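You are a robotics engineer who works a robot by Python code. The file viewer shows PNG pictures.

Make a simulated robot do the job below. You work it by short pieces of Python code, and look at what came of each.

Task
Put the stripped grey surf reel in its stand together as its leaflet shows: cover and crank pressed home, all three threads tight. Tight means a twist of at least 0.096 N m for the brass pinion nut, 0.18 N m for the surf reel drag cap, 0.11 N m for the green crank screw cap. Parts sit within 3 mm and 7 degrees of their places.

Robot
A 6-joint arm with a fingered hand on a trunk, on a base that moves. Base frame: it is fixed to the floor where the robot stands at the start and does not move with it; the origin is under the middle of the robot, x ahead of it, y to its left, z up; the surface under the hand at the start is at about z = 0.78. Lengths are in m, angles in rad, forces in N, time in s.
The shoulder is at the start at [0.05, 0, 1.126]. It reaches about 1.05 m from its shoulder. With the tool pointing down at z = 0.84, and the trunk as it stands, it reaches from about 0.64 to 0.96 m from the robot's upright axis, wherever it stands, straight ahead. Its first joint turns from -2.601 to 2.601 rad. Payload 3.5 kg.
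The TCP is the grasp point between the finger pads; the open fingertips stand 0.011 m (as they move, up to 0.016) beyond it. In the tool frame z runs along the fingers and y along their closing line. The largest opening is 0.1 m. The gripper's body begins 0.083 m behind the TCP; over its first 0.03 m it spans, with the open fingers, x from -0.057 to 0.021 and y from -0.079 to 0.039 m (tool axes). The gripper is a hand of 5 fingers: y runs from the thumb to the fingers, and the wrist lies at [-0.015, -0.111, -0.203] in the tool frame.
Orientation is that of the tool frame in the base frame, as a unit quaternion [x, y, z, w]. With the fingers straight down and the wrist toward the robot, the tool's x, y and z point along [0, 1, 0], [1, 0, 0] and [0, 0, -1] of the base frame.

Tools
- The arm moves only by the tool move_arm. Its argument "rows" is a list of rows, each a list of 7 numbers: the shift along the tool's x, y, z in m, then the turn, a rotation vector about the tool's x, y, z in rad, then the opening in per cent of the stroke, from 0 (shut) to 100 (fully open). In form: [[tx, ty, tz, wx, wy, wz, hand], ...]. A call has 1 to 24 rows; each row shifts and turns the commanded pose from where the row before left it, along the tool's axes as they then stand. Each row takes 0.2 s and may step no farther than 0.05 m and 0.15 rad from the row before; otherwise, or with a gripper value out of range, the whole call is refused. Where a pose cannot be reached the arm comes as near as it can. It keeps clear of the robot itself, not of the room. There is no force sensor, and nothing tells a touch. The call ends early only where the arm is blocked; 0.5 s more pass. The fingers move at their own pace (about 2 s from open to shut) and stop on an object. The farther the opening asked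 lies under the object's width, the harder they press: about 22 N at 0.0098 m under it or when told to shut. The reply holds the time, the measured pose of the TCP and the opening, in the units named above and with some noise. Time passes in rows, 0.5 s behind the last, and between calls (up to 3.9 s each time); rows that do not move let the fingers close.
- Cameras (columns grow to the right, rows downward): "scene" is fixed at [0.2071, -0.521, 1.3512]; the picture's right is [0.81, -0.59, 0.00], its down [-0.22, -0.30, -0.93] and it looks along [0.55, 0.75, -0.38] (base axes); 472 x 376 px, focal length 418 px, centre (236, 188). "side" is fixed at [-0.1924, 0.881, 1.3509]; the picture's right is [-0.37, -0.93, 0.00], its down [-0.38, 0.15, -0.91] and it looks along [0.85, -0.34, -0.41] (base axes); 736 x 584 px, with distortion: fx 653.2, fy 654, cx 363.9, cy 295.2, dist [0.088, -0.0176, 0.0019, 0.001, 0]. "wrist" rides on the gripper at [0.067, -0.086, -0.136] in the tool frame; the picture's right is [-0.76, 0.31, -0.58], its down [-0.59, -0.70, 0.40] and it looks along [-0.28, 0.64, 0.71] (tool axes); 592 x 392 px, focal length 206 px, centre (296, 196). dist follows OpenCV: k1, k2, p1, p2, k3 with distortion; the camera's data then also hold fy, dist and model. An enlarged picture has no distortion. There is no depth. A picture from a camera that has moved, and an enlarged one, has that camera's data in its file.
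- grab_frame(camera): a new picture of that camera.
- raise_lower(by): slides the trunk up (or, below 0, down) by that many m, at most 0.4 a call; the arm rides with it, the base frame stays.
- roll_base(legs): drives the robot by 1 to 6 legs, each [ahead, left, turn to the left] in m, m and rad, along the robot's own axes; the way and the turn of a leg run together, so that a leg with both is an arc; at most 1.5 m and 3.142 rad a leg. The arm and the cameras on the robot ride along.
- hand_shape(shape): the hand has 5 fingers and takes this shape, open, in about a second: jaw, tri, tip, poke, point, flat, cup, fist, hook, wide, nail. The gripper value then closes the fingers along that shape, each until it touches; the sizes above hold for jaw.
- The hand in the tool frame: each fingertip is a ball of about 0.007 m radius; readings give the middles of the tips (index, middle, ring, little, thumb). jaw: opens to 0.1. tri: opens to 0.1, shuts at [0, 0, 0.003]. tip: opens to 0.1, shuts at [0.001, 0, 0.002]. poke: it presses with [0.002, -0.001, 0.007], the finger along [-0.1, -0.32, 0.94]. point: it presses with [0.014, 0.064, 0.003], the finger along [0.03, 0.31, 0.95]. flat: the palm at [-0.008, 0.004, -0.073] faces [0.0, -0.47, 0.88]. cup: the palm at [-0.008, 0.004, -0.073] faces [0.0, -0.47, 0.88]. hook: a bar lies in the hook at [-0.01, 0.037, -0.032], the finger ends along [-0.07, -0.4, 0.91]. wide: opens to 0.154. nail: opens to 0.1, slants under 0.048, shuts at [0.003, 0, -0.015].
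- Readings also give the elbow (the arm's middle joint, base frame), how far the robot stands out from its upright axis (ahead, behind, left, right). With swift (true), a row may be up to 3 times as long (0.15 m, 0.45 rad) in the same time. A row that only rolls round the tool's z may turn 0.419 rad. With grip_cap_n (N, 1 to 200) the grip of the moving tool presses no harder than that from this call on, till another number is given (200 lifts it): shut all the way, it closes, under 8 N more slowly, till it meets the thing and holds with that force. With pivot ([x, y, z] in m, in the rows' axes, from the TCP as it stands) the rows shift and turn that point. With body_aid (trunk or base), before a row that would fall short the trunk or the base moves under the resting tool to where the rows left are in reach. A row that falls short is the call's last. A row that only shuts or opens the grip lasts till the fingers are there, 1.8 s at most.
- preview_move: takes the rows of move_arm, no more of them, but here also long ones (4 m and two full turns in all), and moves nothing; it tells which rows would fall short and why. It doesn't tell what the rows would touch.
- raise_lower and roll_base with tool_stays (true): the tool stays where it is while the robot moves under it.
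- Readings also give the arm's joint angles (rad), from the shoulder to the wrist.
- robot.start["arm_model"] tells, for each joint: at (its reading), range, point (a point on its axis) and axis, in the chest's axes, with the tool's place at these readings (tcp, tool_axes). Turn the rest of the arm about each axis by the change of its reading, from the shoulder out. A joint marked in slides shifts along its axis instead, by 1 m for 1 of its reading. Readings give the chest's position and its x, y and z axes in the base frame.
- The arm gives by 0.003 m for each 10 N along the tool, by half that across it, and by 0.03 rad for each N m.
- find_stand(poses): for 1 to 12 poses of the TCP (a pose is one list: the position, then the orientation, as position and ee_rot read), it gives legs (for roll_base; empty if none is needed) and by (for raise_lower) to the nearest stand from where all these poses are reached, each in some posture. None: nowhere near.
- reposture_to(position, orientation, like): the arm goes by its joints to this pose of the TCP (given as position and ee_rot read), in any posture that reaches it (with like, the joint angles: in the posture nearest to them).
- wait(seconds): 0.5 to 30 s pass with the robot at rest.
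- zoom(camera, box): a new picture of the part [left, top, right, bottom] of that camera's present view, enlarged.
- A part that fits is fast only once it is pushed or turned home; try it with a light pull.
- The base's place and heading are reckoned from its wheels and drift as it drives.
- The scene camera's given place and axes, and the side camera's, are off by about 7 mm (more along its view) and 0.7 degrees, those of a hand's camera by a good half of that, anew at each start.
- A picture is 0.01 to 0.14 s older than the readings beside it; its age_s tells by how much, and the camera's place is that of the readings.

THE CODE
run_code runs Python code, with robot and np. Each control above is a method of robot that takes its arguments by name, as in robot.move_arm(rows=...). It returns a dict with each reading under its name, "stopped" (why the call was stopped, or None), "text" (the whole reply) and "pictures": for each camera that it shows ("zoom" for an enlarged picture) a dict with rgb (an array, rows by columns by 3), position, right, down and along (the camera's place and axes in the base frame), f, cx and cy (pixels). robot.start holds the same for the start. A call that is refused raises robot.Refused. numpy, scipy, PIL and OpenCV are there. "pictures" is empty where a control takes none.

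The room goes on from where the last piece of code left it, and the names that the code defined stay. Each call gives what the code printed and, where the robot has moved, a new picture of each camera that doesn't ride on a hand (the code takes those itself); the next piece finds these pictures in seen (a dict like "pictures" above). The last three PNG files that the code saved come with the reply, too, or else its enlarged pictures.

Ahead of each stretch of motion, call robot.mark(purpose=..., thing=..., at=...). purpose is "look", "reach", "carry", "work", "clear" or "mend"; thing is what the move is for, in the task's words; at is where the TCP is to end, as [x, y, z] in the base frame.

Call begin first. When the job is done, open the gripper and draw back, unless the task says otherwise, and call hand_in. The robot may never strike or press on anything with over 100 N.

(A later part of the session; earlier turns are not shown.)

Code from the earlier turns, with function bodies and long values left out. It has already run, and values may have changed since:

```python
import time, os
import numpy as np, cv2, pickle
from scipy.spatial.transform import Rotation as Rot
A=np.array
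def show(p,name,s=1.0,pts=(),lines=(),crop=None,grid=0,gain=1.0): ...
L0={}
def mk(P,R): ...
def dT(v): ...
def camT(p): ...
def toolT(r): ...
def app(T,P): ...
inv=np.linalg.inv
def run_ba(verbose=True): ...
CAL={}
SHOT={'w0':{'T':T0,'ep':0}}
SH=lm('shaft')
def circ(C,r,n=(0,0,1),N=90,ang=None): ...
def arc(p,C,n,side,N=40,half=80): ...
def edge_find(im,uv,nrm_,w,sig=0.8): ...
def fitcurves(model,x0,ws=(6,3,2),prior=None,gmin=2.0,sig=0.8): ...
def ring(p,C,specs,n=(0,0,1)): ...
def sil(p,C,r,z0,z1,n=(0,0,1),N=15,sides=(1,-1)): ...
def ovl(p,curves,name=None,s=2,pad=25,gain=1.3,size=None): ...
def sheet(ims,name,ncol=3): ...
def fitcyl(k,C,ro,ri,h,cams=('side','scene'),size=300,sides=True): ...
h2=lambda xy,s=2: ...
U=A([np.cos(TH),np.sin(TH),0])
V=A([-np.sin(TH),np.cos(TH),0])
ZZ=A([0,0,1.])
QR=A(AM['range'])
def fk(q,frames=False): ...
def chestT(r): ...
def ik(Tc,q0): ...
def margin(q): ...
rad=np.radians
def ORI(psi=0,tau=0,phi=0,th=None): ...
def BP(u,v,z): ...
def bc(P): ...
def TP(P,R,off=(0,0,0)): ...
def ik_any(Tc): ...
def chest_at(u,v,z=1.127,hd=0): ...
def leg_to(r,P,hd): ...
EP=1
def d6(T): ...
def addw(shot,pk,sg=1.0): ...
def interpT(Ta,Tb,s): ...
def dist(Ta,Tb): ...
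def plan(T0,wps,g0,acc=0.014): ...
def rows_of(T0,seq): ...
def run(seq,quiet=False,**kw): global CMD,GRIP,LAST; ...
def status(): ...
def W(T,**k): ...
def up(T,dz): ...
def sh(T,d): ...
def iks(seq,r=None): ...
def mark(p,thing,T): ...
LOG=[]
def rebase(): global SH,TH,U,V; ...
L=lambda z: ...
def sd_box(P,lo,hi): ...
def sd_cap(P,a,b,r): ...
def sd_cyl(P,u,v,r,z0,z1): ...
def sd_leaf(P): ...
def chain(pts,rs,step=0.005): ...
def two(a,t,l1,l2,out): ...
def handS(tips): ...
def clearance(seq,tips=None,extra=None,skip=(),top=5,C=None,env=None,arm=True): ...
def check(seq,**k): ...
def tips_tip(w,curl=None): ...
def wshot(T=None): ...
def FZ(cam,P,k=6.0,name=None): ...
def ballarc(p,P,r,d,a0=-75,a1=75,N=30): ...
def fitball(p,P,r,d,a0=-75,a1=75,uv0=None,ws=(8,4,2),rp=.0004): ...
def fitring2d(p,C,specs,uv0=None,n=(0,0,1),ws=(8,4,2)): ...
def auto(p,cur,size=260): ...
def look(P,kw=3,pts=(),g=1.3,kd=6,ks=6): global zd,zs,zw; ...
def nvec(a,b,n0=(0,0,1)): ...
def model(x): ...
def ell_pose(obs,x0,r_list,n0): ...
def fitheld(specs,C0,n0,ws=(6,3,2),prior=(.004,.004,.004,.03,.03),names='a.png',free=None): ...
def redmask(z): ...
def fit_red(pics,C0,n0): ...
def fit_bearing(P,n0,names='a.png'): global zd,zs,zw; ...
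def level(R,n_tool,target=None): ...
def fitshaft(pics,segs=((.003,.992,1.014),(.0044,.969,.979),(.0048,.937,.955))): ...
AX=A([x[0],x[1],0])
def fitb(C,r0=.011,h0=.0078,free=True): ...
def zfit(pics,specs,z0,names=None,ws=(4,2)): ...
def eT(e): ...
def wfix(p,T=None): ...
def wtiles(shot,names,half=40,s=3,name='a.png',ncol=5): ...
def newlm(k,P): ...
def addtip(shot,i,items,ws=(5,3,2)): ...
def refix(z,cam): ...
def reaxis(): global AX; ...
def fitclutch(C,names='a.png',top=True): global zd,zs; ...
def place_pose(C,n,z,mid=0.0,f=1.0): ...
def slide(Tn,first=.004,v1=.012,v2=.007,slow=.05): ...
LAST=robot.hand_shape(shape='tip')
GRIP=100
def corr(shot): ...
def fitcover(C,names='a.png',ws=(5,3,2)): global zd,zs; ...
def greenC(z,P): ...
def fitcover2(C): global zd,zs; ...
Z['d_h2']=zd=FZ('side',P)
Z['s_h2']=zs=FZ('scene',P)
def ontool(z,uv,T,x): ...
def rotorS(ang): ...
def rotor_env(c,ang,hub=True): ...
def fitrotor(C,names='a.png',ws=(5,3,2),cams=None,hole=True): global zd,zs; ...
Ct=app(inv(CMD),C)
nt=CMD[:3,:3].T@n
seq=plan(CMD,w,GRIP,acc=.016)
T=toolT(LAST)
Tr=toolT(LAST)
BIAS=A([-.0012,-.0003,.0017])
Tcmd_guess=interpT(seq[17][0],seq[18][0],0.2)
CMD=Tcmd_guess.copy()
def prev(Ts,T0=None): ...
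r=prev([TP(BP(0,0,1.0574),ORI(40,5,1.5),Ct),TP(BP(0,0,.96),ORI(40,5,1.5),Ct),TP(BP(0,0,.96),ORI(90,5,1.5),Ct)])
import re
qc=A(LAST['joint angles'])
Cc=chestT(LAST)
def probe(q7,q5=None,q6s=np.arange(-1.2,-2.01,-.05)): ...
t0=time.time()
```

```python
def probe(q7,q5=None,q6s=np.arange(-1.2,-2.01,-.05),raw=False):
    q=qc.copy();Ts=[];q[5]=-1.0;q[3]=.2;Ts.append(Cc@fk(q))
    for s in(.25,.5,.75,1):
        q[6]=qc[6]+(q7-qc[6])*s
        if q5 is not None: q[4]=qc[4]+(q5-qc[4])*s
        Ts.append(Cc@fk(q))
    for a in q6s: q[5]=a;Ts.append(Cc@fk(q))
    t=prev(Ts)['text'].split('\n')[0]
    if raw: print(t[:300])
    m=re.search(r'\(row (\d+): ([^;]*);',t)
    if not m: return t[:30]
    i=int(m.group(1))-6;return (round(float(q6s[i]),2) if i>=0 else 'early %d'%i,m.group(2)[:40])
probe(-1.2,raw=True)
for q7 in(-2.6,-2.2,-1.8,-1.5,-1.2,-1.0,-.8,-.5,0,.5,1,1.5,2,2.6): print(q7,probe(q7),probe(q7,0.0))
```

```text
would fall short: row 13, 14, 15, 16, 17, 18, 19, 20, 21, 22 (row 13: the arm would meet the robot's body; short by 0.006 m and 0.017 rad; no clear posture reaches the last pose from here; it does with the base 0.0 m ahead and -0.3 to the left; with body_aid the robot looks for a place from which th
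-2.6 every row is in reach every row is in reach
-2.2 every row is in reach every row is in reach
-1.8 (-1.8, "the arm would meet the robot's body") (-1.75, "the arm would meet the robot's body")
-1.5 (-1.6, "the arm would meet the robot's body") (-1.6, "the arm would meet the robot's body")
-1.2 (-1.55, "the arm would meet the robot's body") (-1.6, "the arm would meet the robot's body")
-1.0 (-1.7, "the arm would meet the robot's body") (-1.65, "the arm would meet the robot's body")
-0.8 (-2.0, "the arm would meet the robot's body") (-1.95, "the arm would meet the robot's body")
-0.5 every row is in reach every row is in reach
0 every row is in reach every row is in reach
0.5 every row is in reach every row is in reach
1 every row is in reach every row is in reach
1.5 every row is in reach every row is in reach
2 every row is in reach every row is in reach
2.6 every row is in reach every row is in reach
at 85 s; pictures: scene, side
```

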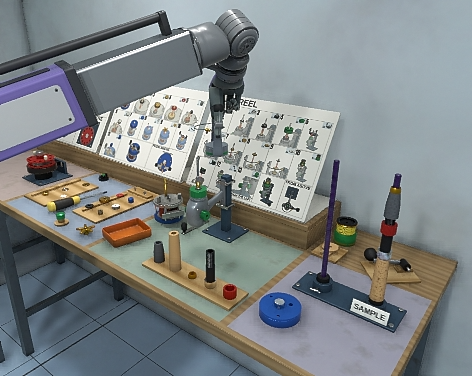

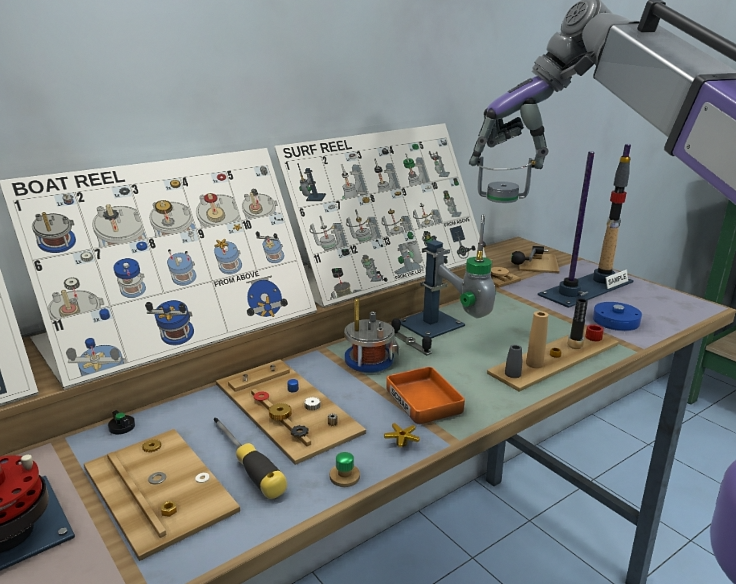

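```python
def q6lim(q7): return np.interp(q7,[-2.2,-2.0,-1.8,-1.5,-1.2,-1.0,-.8,-.6],[-2.01,-1.88,-1.71,-1.55,-1.52,-1.61,-1.91,-2.01])
def margin(q):
    m=np.minimum(q-QR[:,0],QR[:,1]-q);m[3]*=5;m[2]=9;return min(m.min(),q[5]-q6lim(q[6]))
def mg(C,T):
    q=ik_any(inv(C)@T);return -9 if q is None else margin(q)
for zc_ in(1.126,1.212):
  for u,v in((-.68,.1),(-.68,-.05),(-.66,-.15),(-.66,-.2),(-.64,-.25),(-.62,-.3),(-.6,-.35)):
    C_=chest_at(u,v,zc_)
    print(zc_,u,v,'rotor low',[round(mg(C_,TP(BP(0,0,.992),ORI(p,4,1.5))),2) for p in(50,60,70,80,90)],'high',[round(mg(C_,TP(BP(0,0,1.1),ORI(p,4,1.5))),2) for p in(45,60,75,90)])
print()
for zc_ in(1.126,1.17,1.212):
  for u,v in((-.68,.1),(-.68,.05),(-.66,.0),(-.64,0),(-.64,-.05)):
    C_=chest_at(u,v,zc_)
    print(zc_,u,v,'nut turn',[round(mg(C_,TP(BP(0,0,.965),ORI(p,5,0))),2) for p in(0,20,55,65,75)],'high',[round(mg(C_,TP(BP(0,0,1.045),ORI(p,5,0))),2) for p in(20,35,50)],'picks',[round(mg(C_,TP(BP(a,b,.785),ORI(35,8,0))),2) for a,b in((-.016,.595),(-.08,.605),(.051,.576),(-.051,.549))])
```

```text
1.126 -0.68 0.1 rotor low [np.float64(0.03), np.float64(-0.07), np.float64(-0.15), np.float64(-0.2), np.float64(-0.21)] high [np.float64(0.02), np.float64(-0.21), np.float64(-0.33), np.float64(-0.39)]
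1.126 -0.68 -0.05 rotor low [np.float64(0.3), np.float64(0.09), np.float64(-0.04), np.float64(-0.13), np.float64(-0.19)] high [np.float64(0.43), np.float64(-0.01), np.float64(-0.23), np.float64(-0.34)]
1.126 -0.66 -0.15 rotor low [np.float64(0.46), np.float64(0.27), np.float64(0.07), np.float64(-0.05), np.float64(-0.13)] high [np.float64(0.53), np.float64(0.26), np.float64(-0.1), np.float64(-0.27)]
1.126 -0.66 -0.2 rotor low [np.float64(0.49), np.float64(0.42), np.float64(0.15), np.float64(-0.01), np.float64(-0.09)] high [np.float64(0.53), np.float64(0.4), np.float64(-0.03), np.float64(-0.23)]
1.126 -0.64 -0.25 rotor low [np.float64(0.45), np.float64(0.53), np.float64(0.25), np.float64(0.06), np.float64(-0.06)] high [np.float64(0.53), np.float64(0.49), np.float64(0.08), np.float64(-0.19)]
1.126 -0.62 -0.3 rotor low [np.float64(0.43), np.float64(0.51), np.float64(0.41), np.float64(0.14), np.float64(-0.01)] high [np.float64(0.52), np.float64(0.54), np.float64(0.23), np.float64(-0.11)]
1.126 -0.6 -0.35 rotor low [np.float64(0.44), np.float64(0.51), np.float64(0.58), np.float64(0.24), np.float64(0.06)] high [np.float64(0.53), np.float64(0.54), np.float64(0.39), np.float64(-0.04)]
1.212 -0.68 0.1 rotor low [np.float64(0.13), np.float64(0.05), np.float64(-0.03), np.float64(-0.05), np.float64(-0.07)] high [np.float64(0.09), np.float64(-0.1), np.float64(-0.22), np.float64(-0.25)]
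1.212 -0.68 -0.05 rotor low [np.float64(0.34), np.float64(0.17), np.float64(0.08), np.float64(-0.01), np.float64(-0.05)] high [np.float64(0.46), np.float64(0.07), np.float64(-0.12), np.float64(-0.23)]
1.212 -0.66 -0.15 rotor low [np.float64(0.44), np.float64(0.33), np.float64(0.16), np.float64(0.07), np.float64(-0.02)] high [np.float64(0.44), np.float64(0.27), np.float64(-0.03), np.float64(-0.16)]
1.212 -0.66 -0.2 rotor low [np.float64(0.47), np.float64(0.43), np.float64(0.23), np.float64(0.11), np.float64(0.02)] high [np.float64(0.47), np.float64(0.42), np.float64(0.05), np.float64(-0.12)]
1.212 -0.64 -0.25 rotor low [np.float64(0.43), np.float64(0.51), np.float64(0.31), np.float64(0.15), np.float64(0.06)] high [np.float64(0.43), np.float64(0.54), np.float64(0.12), np.float64(-0.08)]
1.212 -0.62 -0.3 rotor low [np.float64(0.41), np.float64(0.49), np.float64(0.42), np.float64(0.22), np.float64(0.1)] high [np.float64(0.42), np.float64(0.52), np.float64(0.24), np.float64(-0.04)]
1.212 -0.6 -0.35 rotor low [np.float64(0.42), np.float64(0.49), np.float64(0.57), np.float64(0.31), np.float64(0.15)] high [np.float64(0.43), np.float64(0.52), np.float64(0.4), np.float64(0.04)]

1.126 -0.68 0.1 nut turn [np.float64(0.29), np.float64(0.42), np.float64(0.0), np.float64(-0.09), np.float64(-0.16)] high [np.float64(0.48), np.float64(0.34), np.float64(-0.02)] picks [np.float64(0.6), np.float64(0.69), np.float64(0.38), np.float64(0.68)]
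1.126 -0.68 0.05 nut turn [np.float64(0.24), np.float64(0.36), np.float64(0.04), np.float64(-0.05), np.float64(-0.14)] high [np.float64(0.42), np.float64(0.49), np.float64(0.05)] picks [np.float64(0.45), np.float64(0.65), np.float64(0.24), np.float64(0.69)]
1.126 -0.66 0.0 nut turn [np.float64(0.11), np.float64(0.22), np.float64(0.11), np.float64(-0.02), np.float64(-0.1)] high [np.float64(0.28), np.float64(0.4), np.float64(0.13)] picks [np.float64(0.36), np.float64(0.55), np.float64(0.18), np.float64(0.64)]
1.126 -0.64 0 nut turn [np.float64(0.01), np.float64(0.12), np.float64(0.1), np.float64(-0.02), np.float64(-0.11)] high [np.float64(0.18), np.float64(0.3), np.float64(0.12)] picks [np.float64(0.43), np.float64(0.61), np.float64(0.25), np.float64(0.69)]
1.126 -0.64 -0.05 nut turn [np.float64(0.01), np.float64(0.1), np.float64(0.18), np.float64(0.02), np.float64(-0.07)] high [np.float64(0.16), np.float64(0.27), np.float64(0.28)] picks [np.float64(0.26), np.float64(0.43), np.float64(0.09), np.float64(0.54)]
1.17 -0.68 0.1 nut turn [np.float64(0.28), np.float64(0.42), np.float64(0.06), np.float64(-0.03), np.float64(-0.08)] high [np.float64(0.44), np.float64(0.34), np.float64(0.02)] picks [np.float64(0.55), np.float64(0.62), np.float64(0.33), np.float64(0.62)]
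1.17 -0.68 0.05 nut turn [np.float64(0.23), np.float64(0.35), np.float64(0.1), np.float64(0.01), np.float64(-0.07)] high [np.float64(0.38), np.float64(0.49), np.float64(0.09)] picks [np.float64(0.4), np.float64(0.6), np.float64(0.2), np.float64(0.63)]
1.17 -0.66 0.0 nut turn [np.float64(0.1), np.float64(0.21), np.float64(0.15), np.float64(0.05), np.float64(-0.04)] high [np.float64(0.24), np.float64(0.36), np.float64(0.16)] picks [np.float64(0.31), np.float64(0.5), np.float64(0.13), np.float64(0.59)]
1.17 -0.64 0 nut turn [np.float64(0.0), np.float64(0.11), np.float64(0.14), np.float64(0.04), np.float64(-0.05)] high [np.float64(0.14), np.float64(0.26), np.float64(0.15)] picks [np.float64(0.38), np.float64(0.56), np.float64(0.2), np.float64(0.63)]
1.17 -0.64 -0.05 nut turn [np.float64(0.0), np.float64(0.09), np.float64(0.23), np.float64(0.09), np.float64(-0.0)] high [np.float64(0.12), np.float64(0.23), np.float64(0.28)] picks [np.float64(0.21), np.float64(0.38), np.float64(0.04), np.float64(0.49)]
1.212 -0.68 0.1 nut turn [np.float64(0.29), np.float64(0.43), np.float64(0.12), np.float64(0.03), np.float64(-0.01)] high [np.float64(0.42), np.float64(0.34), np.float64(0.05)] picks [np.float64(0.49), np.float64(0.56), np.float64(0.27), np.float64(0.55)]
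1.212 -0.68 0.05 nut turn [np.float64(0.24), np.float64(0.36), np.float64(0.16), np.float64(0.07), np.float64(-0.0)] high [np.float64(0.36), np.float64(0.48), np.float64(0.13)] picks [np.float64(0.34), np.float64(0.54), np.float64(0.14), np.float64(0.57)]
1.212 -0.66 0.0 nut turn [np.float64(0.11), np.float64(0.22), np.float64(0.2), np.float64(0.11), np.float64(0.02)] high [np.float64(0.22), np.float64(0.34), np.float64(0.2)] picks [np.float64(0.26), np.float64(0.44), np.float64(0.07), np.float64(0.53)]
1.212 -0.64 0 nut turn [np.float64(0.02), np.float64(0.12), np.float64(0.2), np.float64(0.11), np.float64(0.02)] high [np.float64(0.12), np.float64(0.24), np.float64(0.19)] picks [np.float64(0.33), np.float64(0.5), np.float64(0.15), np.float64(0.57)]
1.212 -0.64 -0.05 nut turn [np.float64(0.01), np.float64(0.1), np.float64(0.27), np.float64(0.15), np.float64(0.06)] high [np.float64(0.1), np.float64(0.21), np.float64(0.28)] picks [np.float64(0.15), np.float64(0.32), np.float64(-0.01), np.float64(0.43)]
at 85 s; pictures: none, as the robot has not moved
```

```python
def run(seq,quiet=False,**kw):
    global CMD,GRIP,LAST
    for i in range(0,len(seq),24):
        part=seq[i:i+24];rows=rows_of(CMD,part)
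        t=robot.preview_move(rows=rows)['text']
        if 'every row is in reach' not in t: raise RuntimeError('preview: '+t[:400])
        r=robot.move_arm(rows=rows,**kw);LAST=r;CMD=part[-1][0].copy();GRIP=part[-1][1]
        LOG.append((CMD.copy(),GRIP,{k:v for k,v in r.items() if k!='pictures'}))
        if r['stopped'] or 'out of reach' in r['text']:
            print('STOPPED',r['stopped'],r['text']);CMD=sh(toolT(r),-BIAS);raise RuntimeError('stopped')
    if not quiet: status()
    return r
r=robot.raise_lower(by=0.085,tool_stays=True);LAST=r;print(r['text'])
leg=leg_to(r,BP(-0.64,-0.26,0),r['robot x, y, heading'][2]);print(leg)
r=robot.roll_base(legs=[leg],tool_stays=True);LAST=r;print(r['text'])
```

```text
clock: 86.5
position: [0.7269, 0.2576, 1.1094]
ee_rot: [0.257, 0.966, -0.001, -0.039]
grip_width: 0.0908
shape: tip
fingertips: [[0.0014, 0.0517, 0.0015], [-0.0086, -0.0159, -0.0485], [-0.0218, -0.0192, -0.0563], [-0.0316, -0.0172, -0.063], [0.0, -0.0528, 0.0028]]
joint angles: [0.401, 1.735, 0.0, 0.161, 0.599, -1.532, -1.107]
elbow: [0.6042, 0.1655, 1.2945]
trunk travel left (down, up): [-0.706, 0.004]
robot x, y, heading: [0.0257, 0.2123, 0.28]
stands out: [0.753, 0.349, 0.315, 0.31]
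chest position: [0.0254, 0.2126, 1.209]
chest axes: [[0.9611, 0.2762, -0.0009], [-0.2762, 0.9611, -0.0001], [0.0008, 0.0004, 1.0]]
[0.040631874064967426, -0.35723374702577915, 0.0]
clock: 94.2
position: [0.7273, 0.258, 1.1097]
ee_rot: [0.261, 0.965, 0.0, -0.039]
grip_width: 0.0932
shape: tip
fingertips: [[0.0007, 0.0517, 0.0001], [-0.0086, -0.0159, -0.0485], [-0.0218, -0.0192, -0.0563], [-0.0316, -0.0172, -0.063], [0.001, -0.0517, 0.0044]]
joint angles: [-0.201, 1.759, 0.0, 0.084, 0.394, -1.265, -0.569]
elbow: [0.6151, 0.1046, 1.2946]
trunk travel left (down, up): [-0.704, 0.006]
robot x, y, heading: [0.1599, -0.1177, 0.271]
stands out: [0.713, 0.35, 0.317, 0.31]
chest position: [0.1604, -0.1163, 1.2077]
chest axes: [[0.9625, 0.2714, -0.0008], [-0.2714, 0.9625, -0.001], [0.0005, 0.0012, 1.0]]
at 94 s; pictures: scene, side
```

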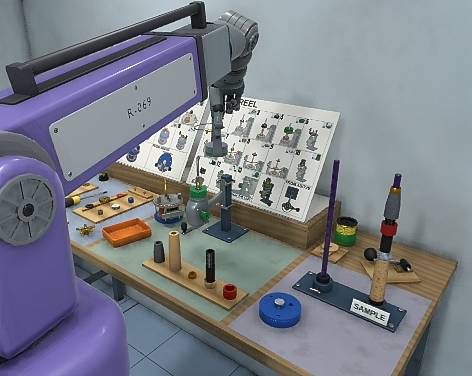

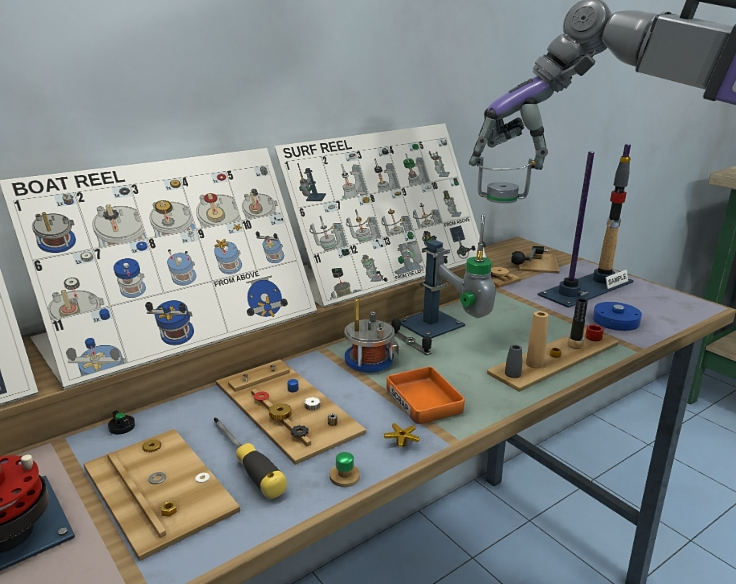

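```python
EW=eT(CAL['ep',1]);G=np.eye(4)
def fix(p,cam,ep=None):
    T=inv(EW)@camT(p)@dT(CAL[cam]);q=dict(p);q['position']=T[:3,3];q['right']=T[:3,0];q['down']=T[:3,1];q['along']=T[:3,2];return q
def lm(l,ep=None): return app(inv(EW),CAL['lm',l])
def newlm(k,P): Pw=app(EW,P);L0[k]=Pw;CAL['lm',k]=Pw.copy()
def rebase():
    global SH
    SH=lm('shaft')
def new_epoch(Tguess):
    global EP,G,CMD
    EP+=1;CAL['ep',EP]=CAL['ep',1].copy();G=inv(EW)@eT(CAL['ep',EP]);CMD=Tguess.copy()
def add_shot(n,**k): SHOT[n]={'T':inv(G)@CMD,'ep':EP,**k}
def solve(verbose=True):
    global G,CMD
    run_ba(verbose);Gn=inv(EW)@eT(CAL['ep',EP]);D=Gn@inv(G);old=CMD;CMD=D@CMD;G=Gn;rebase();reaxis();print('cmd moved mm',((CMD[:3,3]-old[:3,3])*1000).round(2),Rot.from_matrix(D[:3,:3]).as_rotvec())
def corr(shot):
    E=(G@SHOT[shot]['T'])@inv(G@SHOT[shot]['T']@dT(CAL['sh',shot]));return lambda T:E@T
new_epoch(sh(toolT(LAST),-BIAS));add_shot('w7')
show(wshot(),'b.png',2)
wtiles('w7',['shaft','sbolt','boltBL','boltFR','boatpin','leafTL','cork','cone','star','wgear','cover'],half=60,s=2)
```

```text
at 94 s; pictures: b.png, a.png
```

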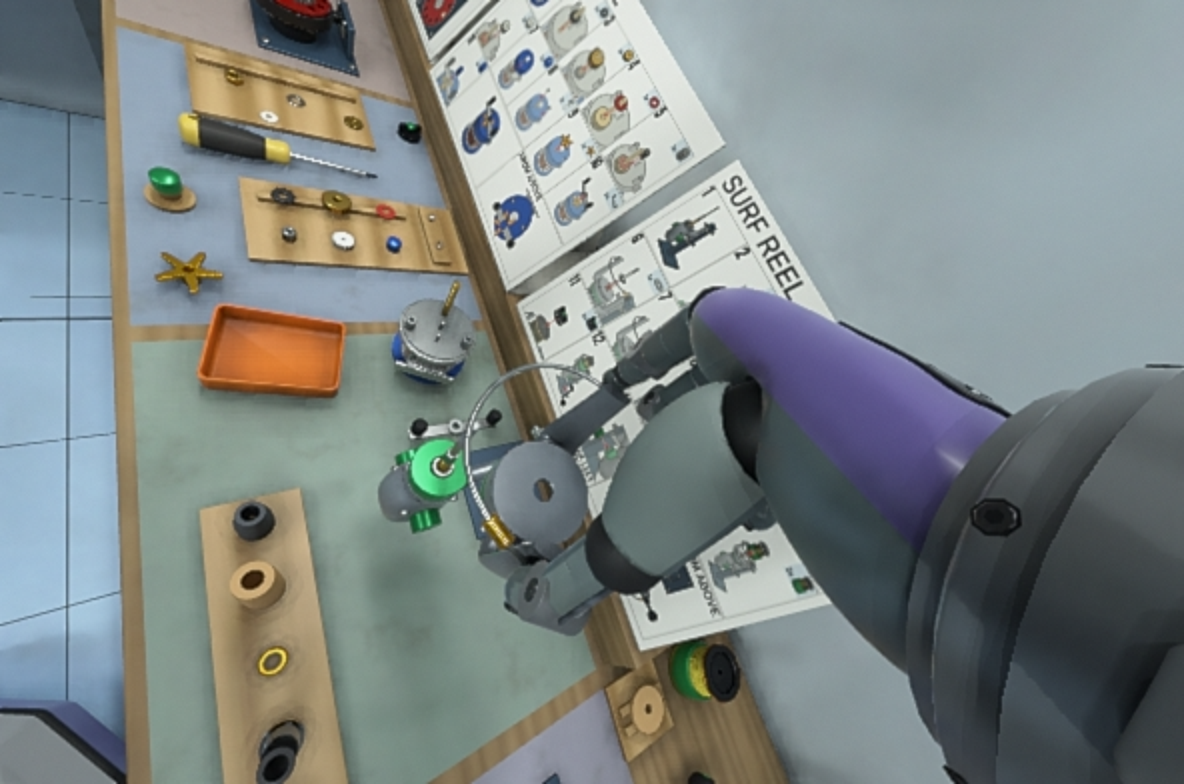

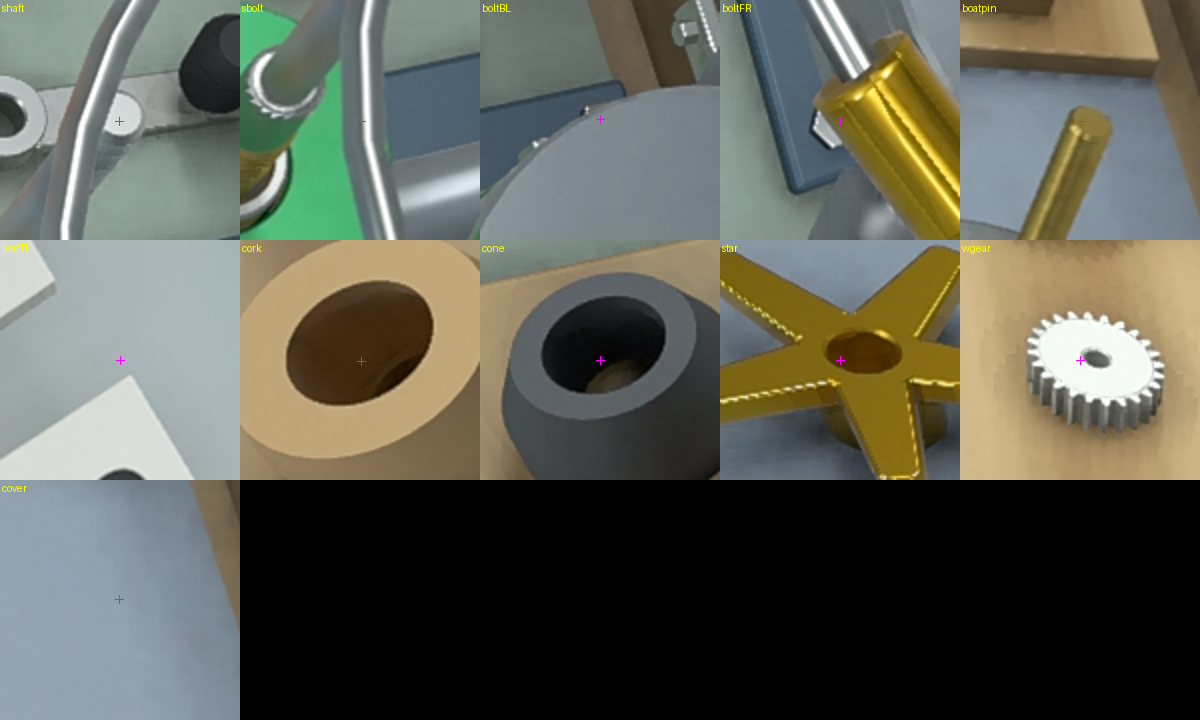

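```python
addw('w7',{'shaft':(121,113),'boatpin':(1089,125),'leafTL':(130,376),'cork':(360,343),'cone':(603,345),'star':(863,350),'wgear':(1096,358)})
solve();print(CAL['sh','w7'])
C,n=fitrotor(app(CMD,Ct),cams=(([(100,260)],[(-85,85)],(1,-1)),([(100,130),(230,260)],[(-85,-45),(45,85)],(1,-1))),hole=False)
```

```text
rms 0.38734481842561813
scene [-0.007  -0.0002  0.0108 -0.0085  0.0132 -0.0142] sd [0.0018 0.0014 0.0011 0.0014 0.002  0.0013]
side [-0.0001  0.0023 -0.009   0.0006 -0.0015 -0.0106] sd [0.0029 0.0018 0.0015 0.0015 0.0021 0.0014]
wrist [ 0.0044  0.0023 -0.0041  0.003  -0.0003  0.004 ] sd [0.0004 0.0004 0.0004 0.0014 0.0015 0.0013]
('ep', 1) [-0.0024  0.0018 -0.0019  0.0017 -0.0016  0.0001] sd [0.0012 0.0009 0.0021 0.0008 0.001  0.0014]
('ep', 2) [-0.0025  0.0007  0.0073  0.0018 -0.0004 -0.0007] sd [0.0012 0.001  0.0029 0.0009 0.0016 0.0017]
axis [-0.0001  0.      0.    ] 0.16404158038351613
cmd moved mm [-0.02 -0.96  0.02] [ 0.0004 -0.0004  0.0088]
[ 0.     -0.     -0.0001 -0.     -0.0007 -0.    ]
[ 0.0074 -0.0538  1.0693] n 0.05048012857892523 -0.04220200705035875 0.18152944339533977 off mm 7.44 -53.74
at 94 s; pictures: a.png
```

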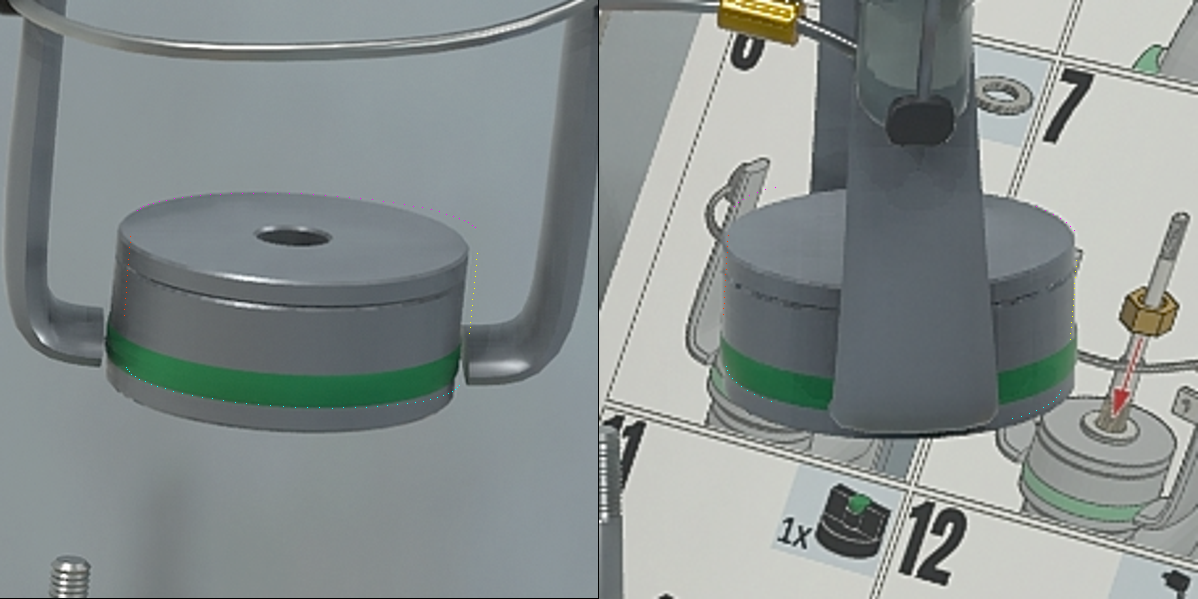

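```python
def fitrotor(C,names='a.png',ws=(5,3,2),cams=None,hole=(True,True),n0=ZZ):
    global zd,zs
    zd=FZ('side',C);zs=FZ('scene',C)
    def model(x):
        n=nvec(x[3],x[4],n0);C=x[:3];out=[]
        for z,rg,h in ((zd,cams[0],hole[0]),(zs,cams[1],hole[1])):
            out+=ring(z,C,[(x[5]-.0003,0,rg[0]),(x[5]-.0008,-x[6],rg[1])]+([(.0058,0,'all')] if h else []),n)
            if rg[2]: out+=sil(z,C,x[5],-.002,-.012,n,sides=rg[2])
        return out
    x,e=fitcurves(model,[*C,0,0,.0258,.0222],ws=ws,prior=[.003]*3+[.005,.005,.0003,.0003]);cur=model(x)
    sheet([auto(z,[c for c in cur if c[0] is z],600) for z in (zd,zs)],names);C=x[:3];n=nvec(x[3],x[4],n0);o=(C-n*.002-AX)*1000
    print(bc(C),'n',n@U,n@V,x[5:],e,'off mm',(o@U).round(2),(o@V).round(2));return C,n
C,n=fitrotor(C-ZZ*.003+V*.0015,ws=(6,4,2),cams=(([(100,260)],[(-85,85)],(1,-1)),([(100,130),(230,260)],[(-85,-45),(45,85)],(1,-1))),hole=(True,False))
print('in tool',app(inv(CMD),C),CMD[:3,:3].T@n,'was',Ct,nt)
z=FZ('side',C+ZZ*.035);show(z,'b.png',1.6,gain=1.4)
```

```text
[ 0.008  -0.0522  1.0676] n -0.0027334657351588067 0.004086609879517964 [0.0259 0.0231] 0.24098271653021705 off mm 8.19 -52.23
in tool [-0.0043  0.0016  0.0402] [ 0.0799 -0.0189 -0.9966] was [-0.0042 -0.0011  0.0383] [ 0.0624 -0.017  -0.9979]
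at 94 s; pictures: a.png, b.png
```

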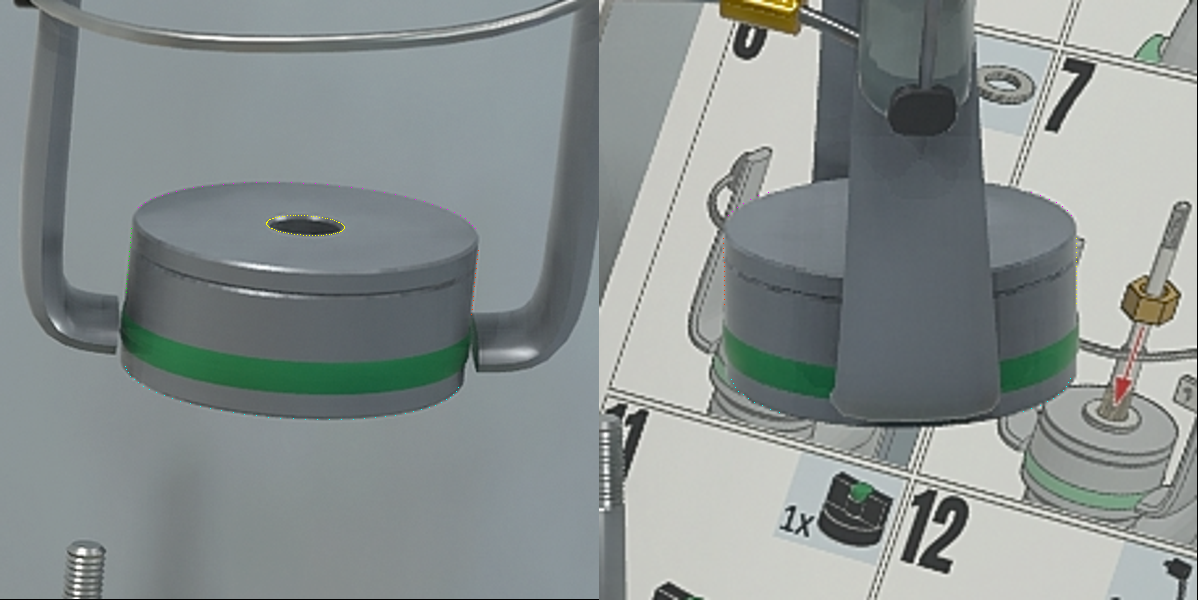

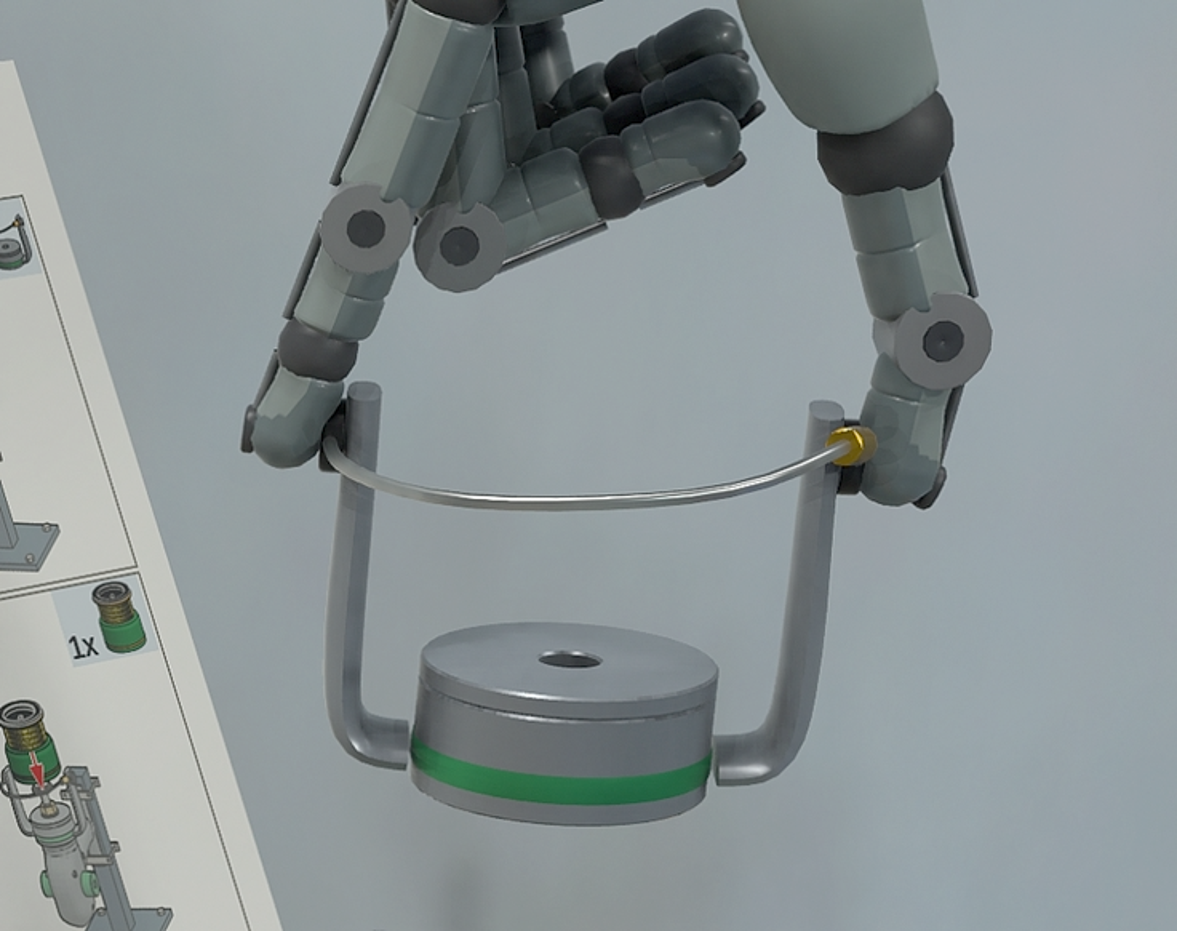

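```python
Ct=app(inv(CMD),C);nt=CMD[:3,:3].T@n
Rp=level(ORI(76,5,1.5),nt);Tp=TP(A([AX[0],AX[1],SH[2]+.008]),Rp,Ct)
seq=plan(CMD,[W(up(Tp,.03),b=.012,v=.035),W(Tp,v=.01)],GRIP,acc=.01);check(seq)
mark('carry','rotor',BP(0,0,.993));run(seq);C=app(CMD,Ct)
RC=(([(100,250)],[(-30,85)],(1,)),([(110,150),(200,255)],[(-85,-10)],(-1,)))
C,n=fitrotor(C,ws=(6,4,2),cams=RC)
```

```text
10 rows; margin 0.11 dq max [0.01 0.02 0.   0.01 0.04 0.04 0.09] end q [-0.24  1.69  0.    0.14  0.59 -1.45 -1.06]
  clear [('thumb', 'shaft', 58.9, 9), ('index', 'shaft', 59.6, 9), ('middle', 'shaft', 72.0, 9), ('ring', 'shaft', 75.2, 9), ('little', 'shaft', 89.5, 9)]
t 97.5 bench [-0.0014 -0.0008  1.0801] err mm [ 0.  -0.2  3.2] rot [ 0.0002  0.0004 -0.0023] w 0.0959 chest z 1.2077
   tips [[0.0011, 0.053, 0.0002], [-0.0086, -0.0159, -0.0485], [-0.0218, -0.0192, -0.0563], [-0.0316, -0.0172, -0.063], [0.0008, -0.0506, 0.0037]] q [-0.239, 1.693, 0.0, 0.136, 0.586, -1.452, -1.059]
[ 0.     -0.0008  1.0372] n 0.0012971040404670233 -0.007589244790061189 [0.0259 0.0231] 0.23559723211692793 off mm 0.17 -0.75
at 98 s; pictures: scene, side, a.png
```

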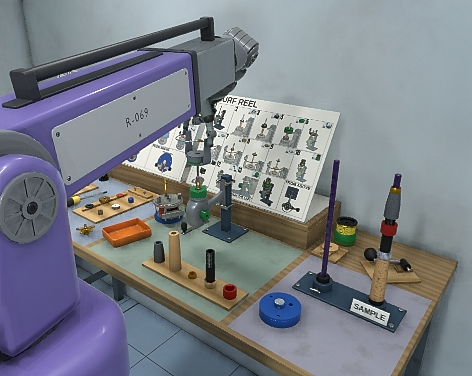

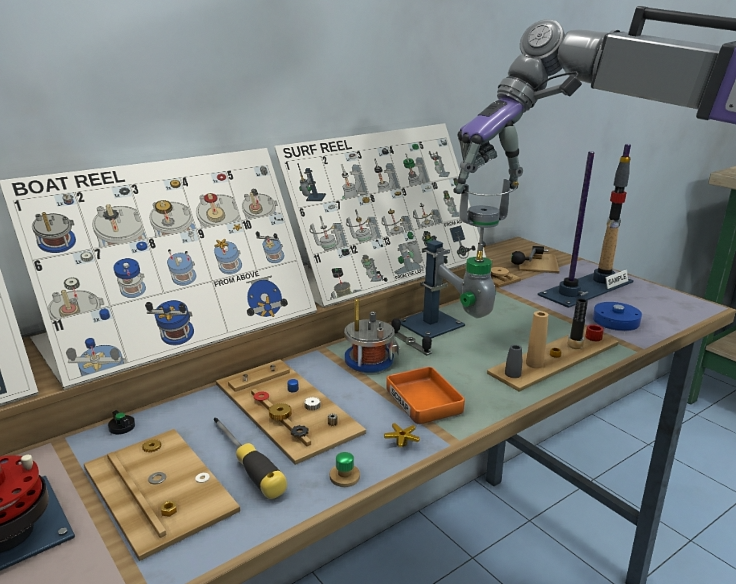

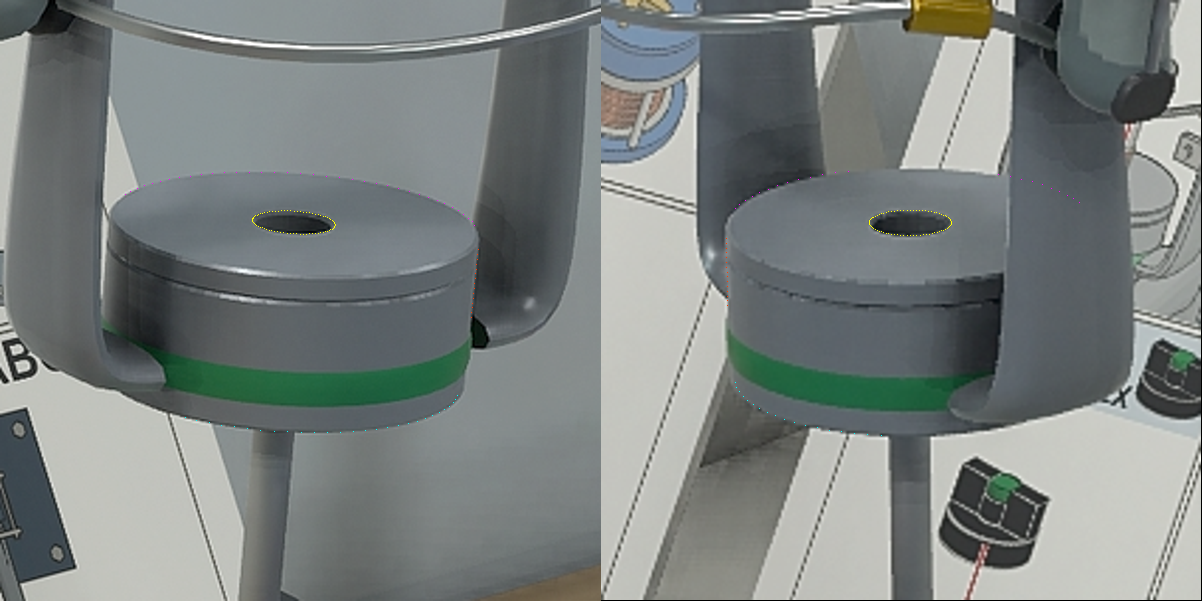

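```python
def rotz_about(T,deg,c=None):
    c=AX if c is None else c;R=Rot.from_euler('z',rad(deg)).as_matrix();return mk(c-R@c,R)@T
Tn=place_pose(C,n,.9865,mid=.002,f=.5);Ct=app(inv(CMD),C);dz=CMD[2,3]-Tn[2,3]
w=[W(up(Tn,dz-.003),v=.004,b=.002),W(rotz_about(up(Tn,dz*.45),5),v=.015,b=.01),W(rotz_about(Tn,12),v=.015)]
seq=plan(CMD,w,GRIP,acc=.006);check(seq);run(seq);C=app(CMD,Ct)
RC=(([(100,170),(190,220)],[(-10,85)],(1,)),([(140,170),(190,255)],[(-85,0)],(-1,)))
C,n=fitrotor(C,ws=(6,4,2),cams=RC,hole=(False,False))
```

```text
7 rows; margin 0.02 dq max [0.   0.02 0.   0.   0.01 0.01 0.05] end q [-0.24  1.61  0.    0.16  0.62 -1.5  -1.29]
  clear [('middle', 'shaft', 25.6, 6), ('ring', 'shaft', 31.3, 6), ('thumb', 'shaft', 40.2, 6), ('index', 'shaft', 41.9, 6), ('little', 'shaft', 46.3, 6)]
t 99.3 bench [-0.0031 -0.0015  1.0288] err mm [-1.  -1.8  2.6] rot [-0.0026  0.0025 -0.0028] w 0.0927 chest z 1.2077
   tips [[0.0011, 0.053, 0.0002], [-0.0086, -0.0159, -0.0485], [-0.0218, -0.0192, -0.0563], [-0.0316, -0.0172, -0.063], [0.0012, -0.0521, 0.0042]] q [-0.237, 1.609, 0.0, 0.155, 0.62, -1.508, -1.278]
[-0.0012 -0.0013  0.9868] n -0.005952343856951699 0.006989240649962127 [0.0259 0.0228] 0.1548258243396784 off mm -1.07 -1.28
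at 99 s; pictures: scene, side, a.png
```

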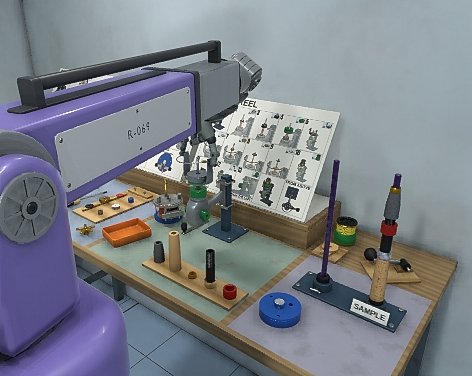

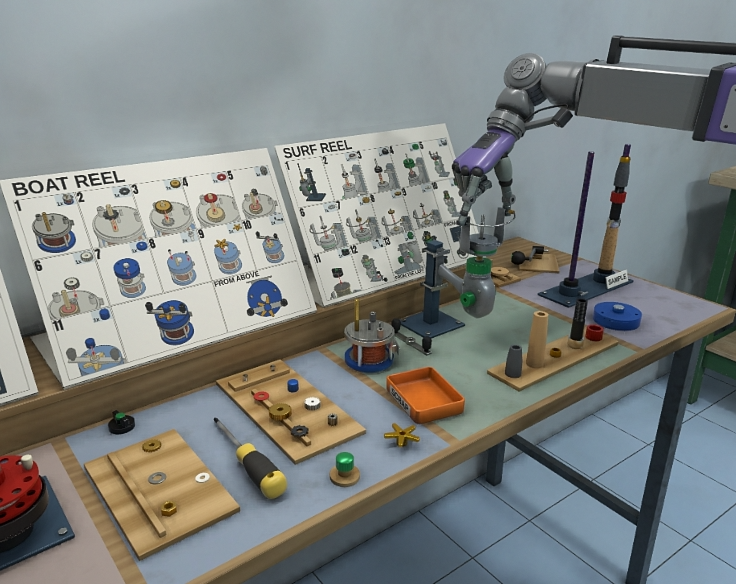

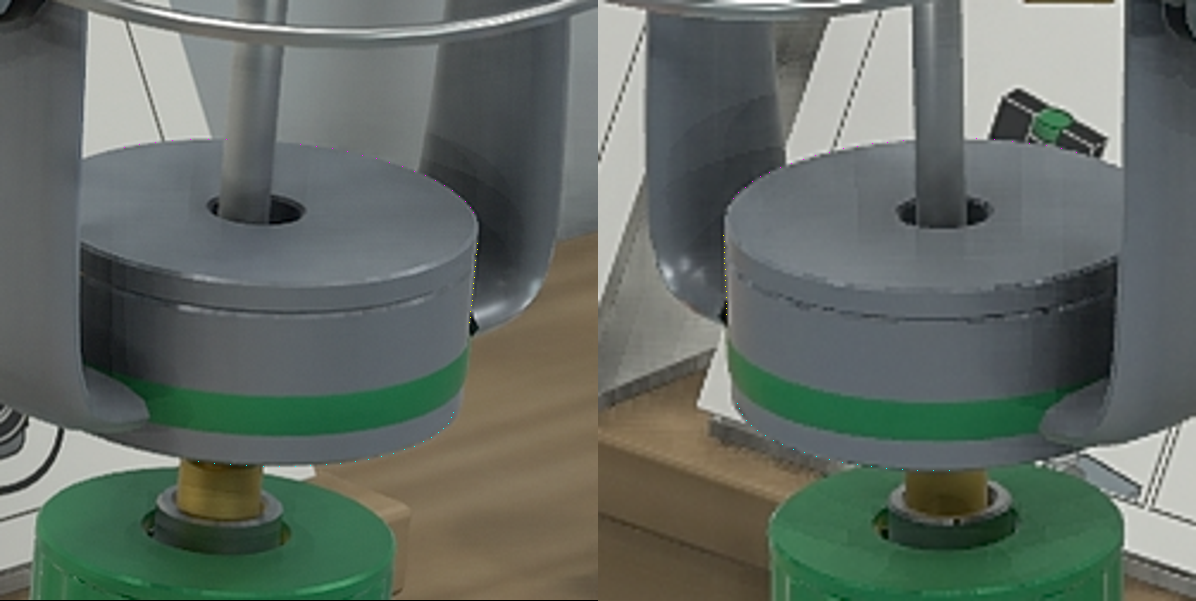

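```python
Tn=place_pose(C,n,.9705,mid=.002,f=.3);Ct=app(inv(CMD),C);dz=CMD[2,3]-Tn[2,3]
seq=[(up(Tn,dz*f),0) for f in(.95,.85,.65,.4,.15,0)];run(seq);C=app(CMD,Ct)
C,n=fitrotor(C,ws=(6,4,2),cams=RC,hole=(False,False))
```

```text
t 100.7 bench [-0.0011  0.0014  1.0119] err mm [-0.7 -0.   2. ] rot [-0.0024  0.0025 -0.0029] w 0.0927 chest z 1.2077
   tips [[0.0011, 0.053, 0.0002], [-0.0086, -0.0159, -0.0485], [-0.0218, -0.0192, -0.0563], [-0.0316, -0.0172, -0.063], [0.0009, -0.0519, 0.0031]] q [-0.239, 1.583, 0.0, 0.155, 0.62, -1.487, -1.293]
[-0.0002  0.      0.9705] n -0.005858811200882123 0.00826495869015915 [0.0258 0.0227] 0.2185857197735056 off mm -0.03 -0.02
at 101 s; pictures: scene, side, a.png
```

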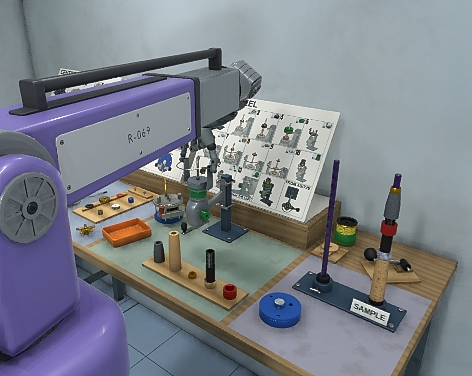

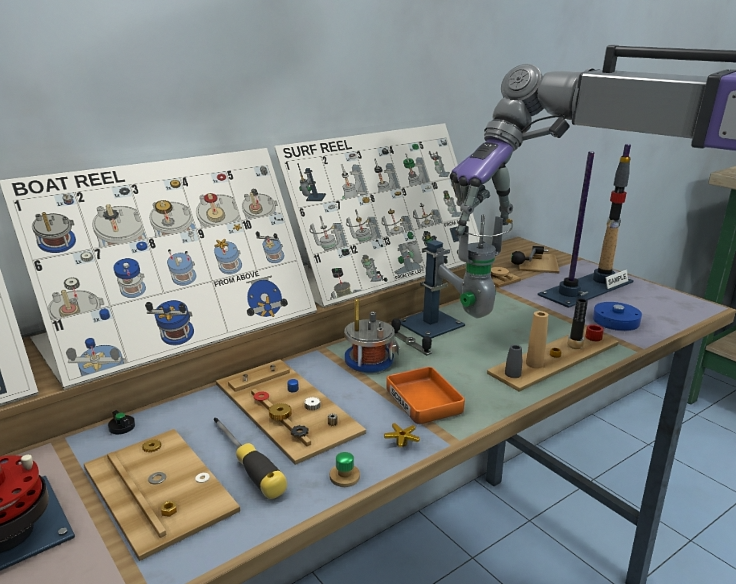

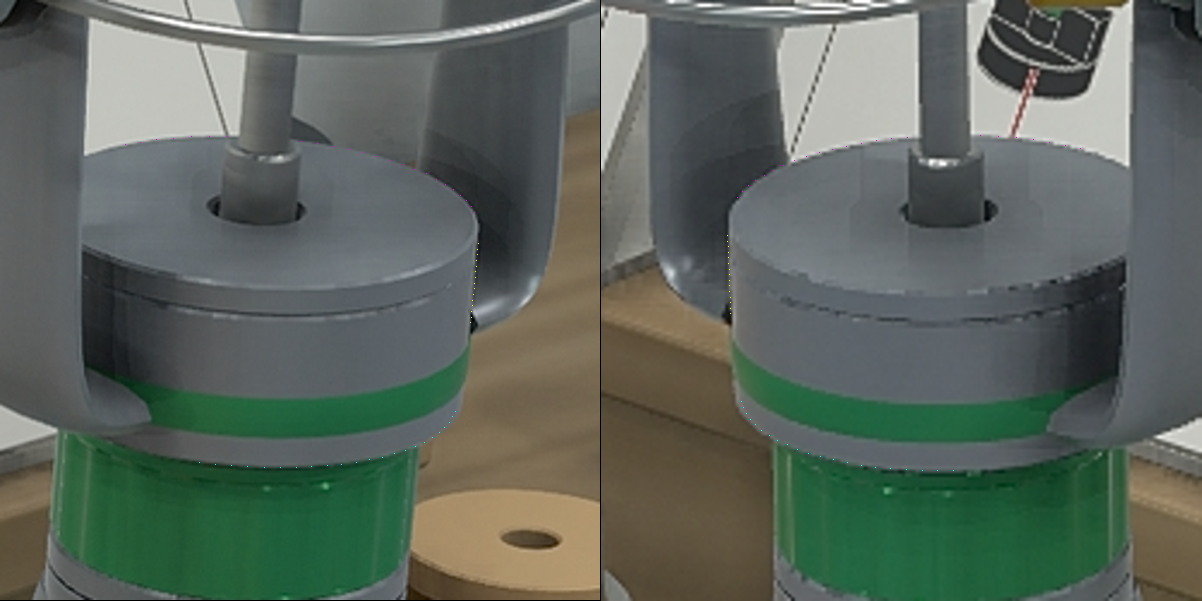

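```python
Ct=app(inv(CMD),C);Tn=rotz_about(sh(CMD,-U*.0004-V*.0001-ZZ*.0172),1.5);dz=.0172
seq=[(rotz_about(up(Tn,dz*f),-1.5*f),0) for f in(.95,.85,.72,.55,.35,.15,0)];check(seq);run(seq);C=app(CMD,Ct);print(bc(C))
C,n=fitrotor(C+ZZ*.001,ws=(8,4,2),cams=RC,hole=(False,False));look(C+ZZ*.02,kw=3);sheet([show(zd,None,1.2),show(zs,None,1.8)],'b.png')
```

```text
7 rows; margin 0.05 dq max [0.   0.01 0.   0.   0.   0.   0.01] end q [-0.24  1.55  0.    0.16  0.63 -1.48 -1.34]
  clear [('middle', 'shaft', 1.4, 6), ('ring', 'shaft', 15.8, 6), ('little', 'shaft', 29.8, 6), ('thumb', 'shaft', 34.2, 6), ('index', 'shaft', 34.9, 6)]
t 102.5 bench [-0.0013  0.0015  0.9958] err mm [-0.5  0.2  3.1] rot [-0.0033  0.0007 -0.0066] w 0.0929 chest z 1.2077
   tips [[0.0012, 0.051, -0.0004], [-0.0086, -0.0159, -0.0485], [-0.0218, -0.0192, -0.0563], [-0.0316, -0.0172, -0.063], [-0.0005, -0.0522, 0.0039]] q [-0.239, 1.557, 0.0, 0.157, 0.623, -1.478, -1.326]
[-0.0006 -0.0001  0.9533]
[-0.0003 -0.0004  0.9536] n -0.009258376725154031 0.005071410379726704 [0.0258 0.0229] 0.22816655475104888 off mm -0.11 -0.41
at 102 s; pictures: scene, side, a.png, c.png, b.png
```

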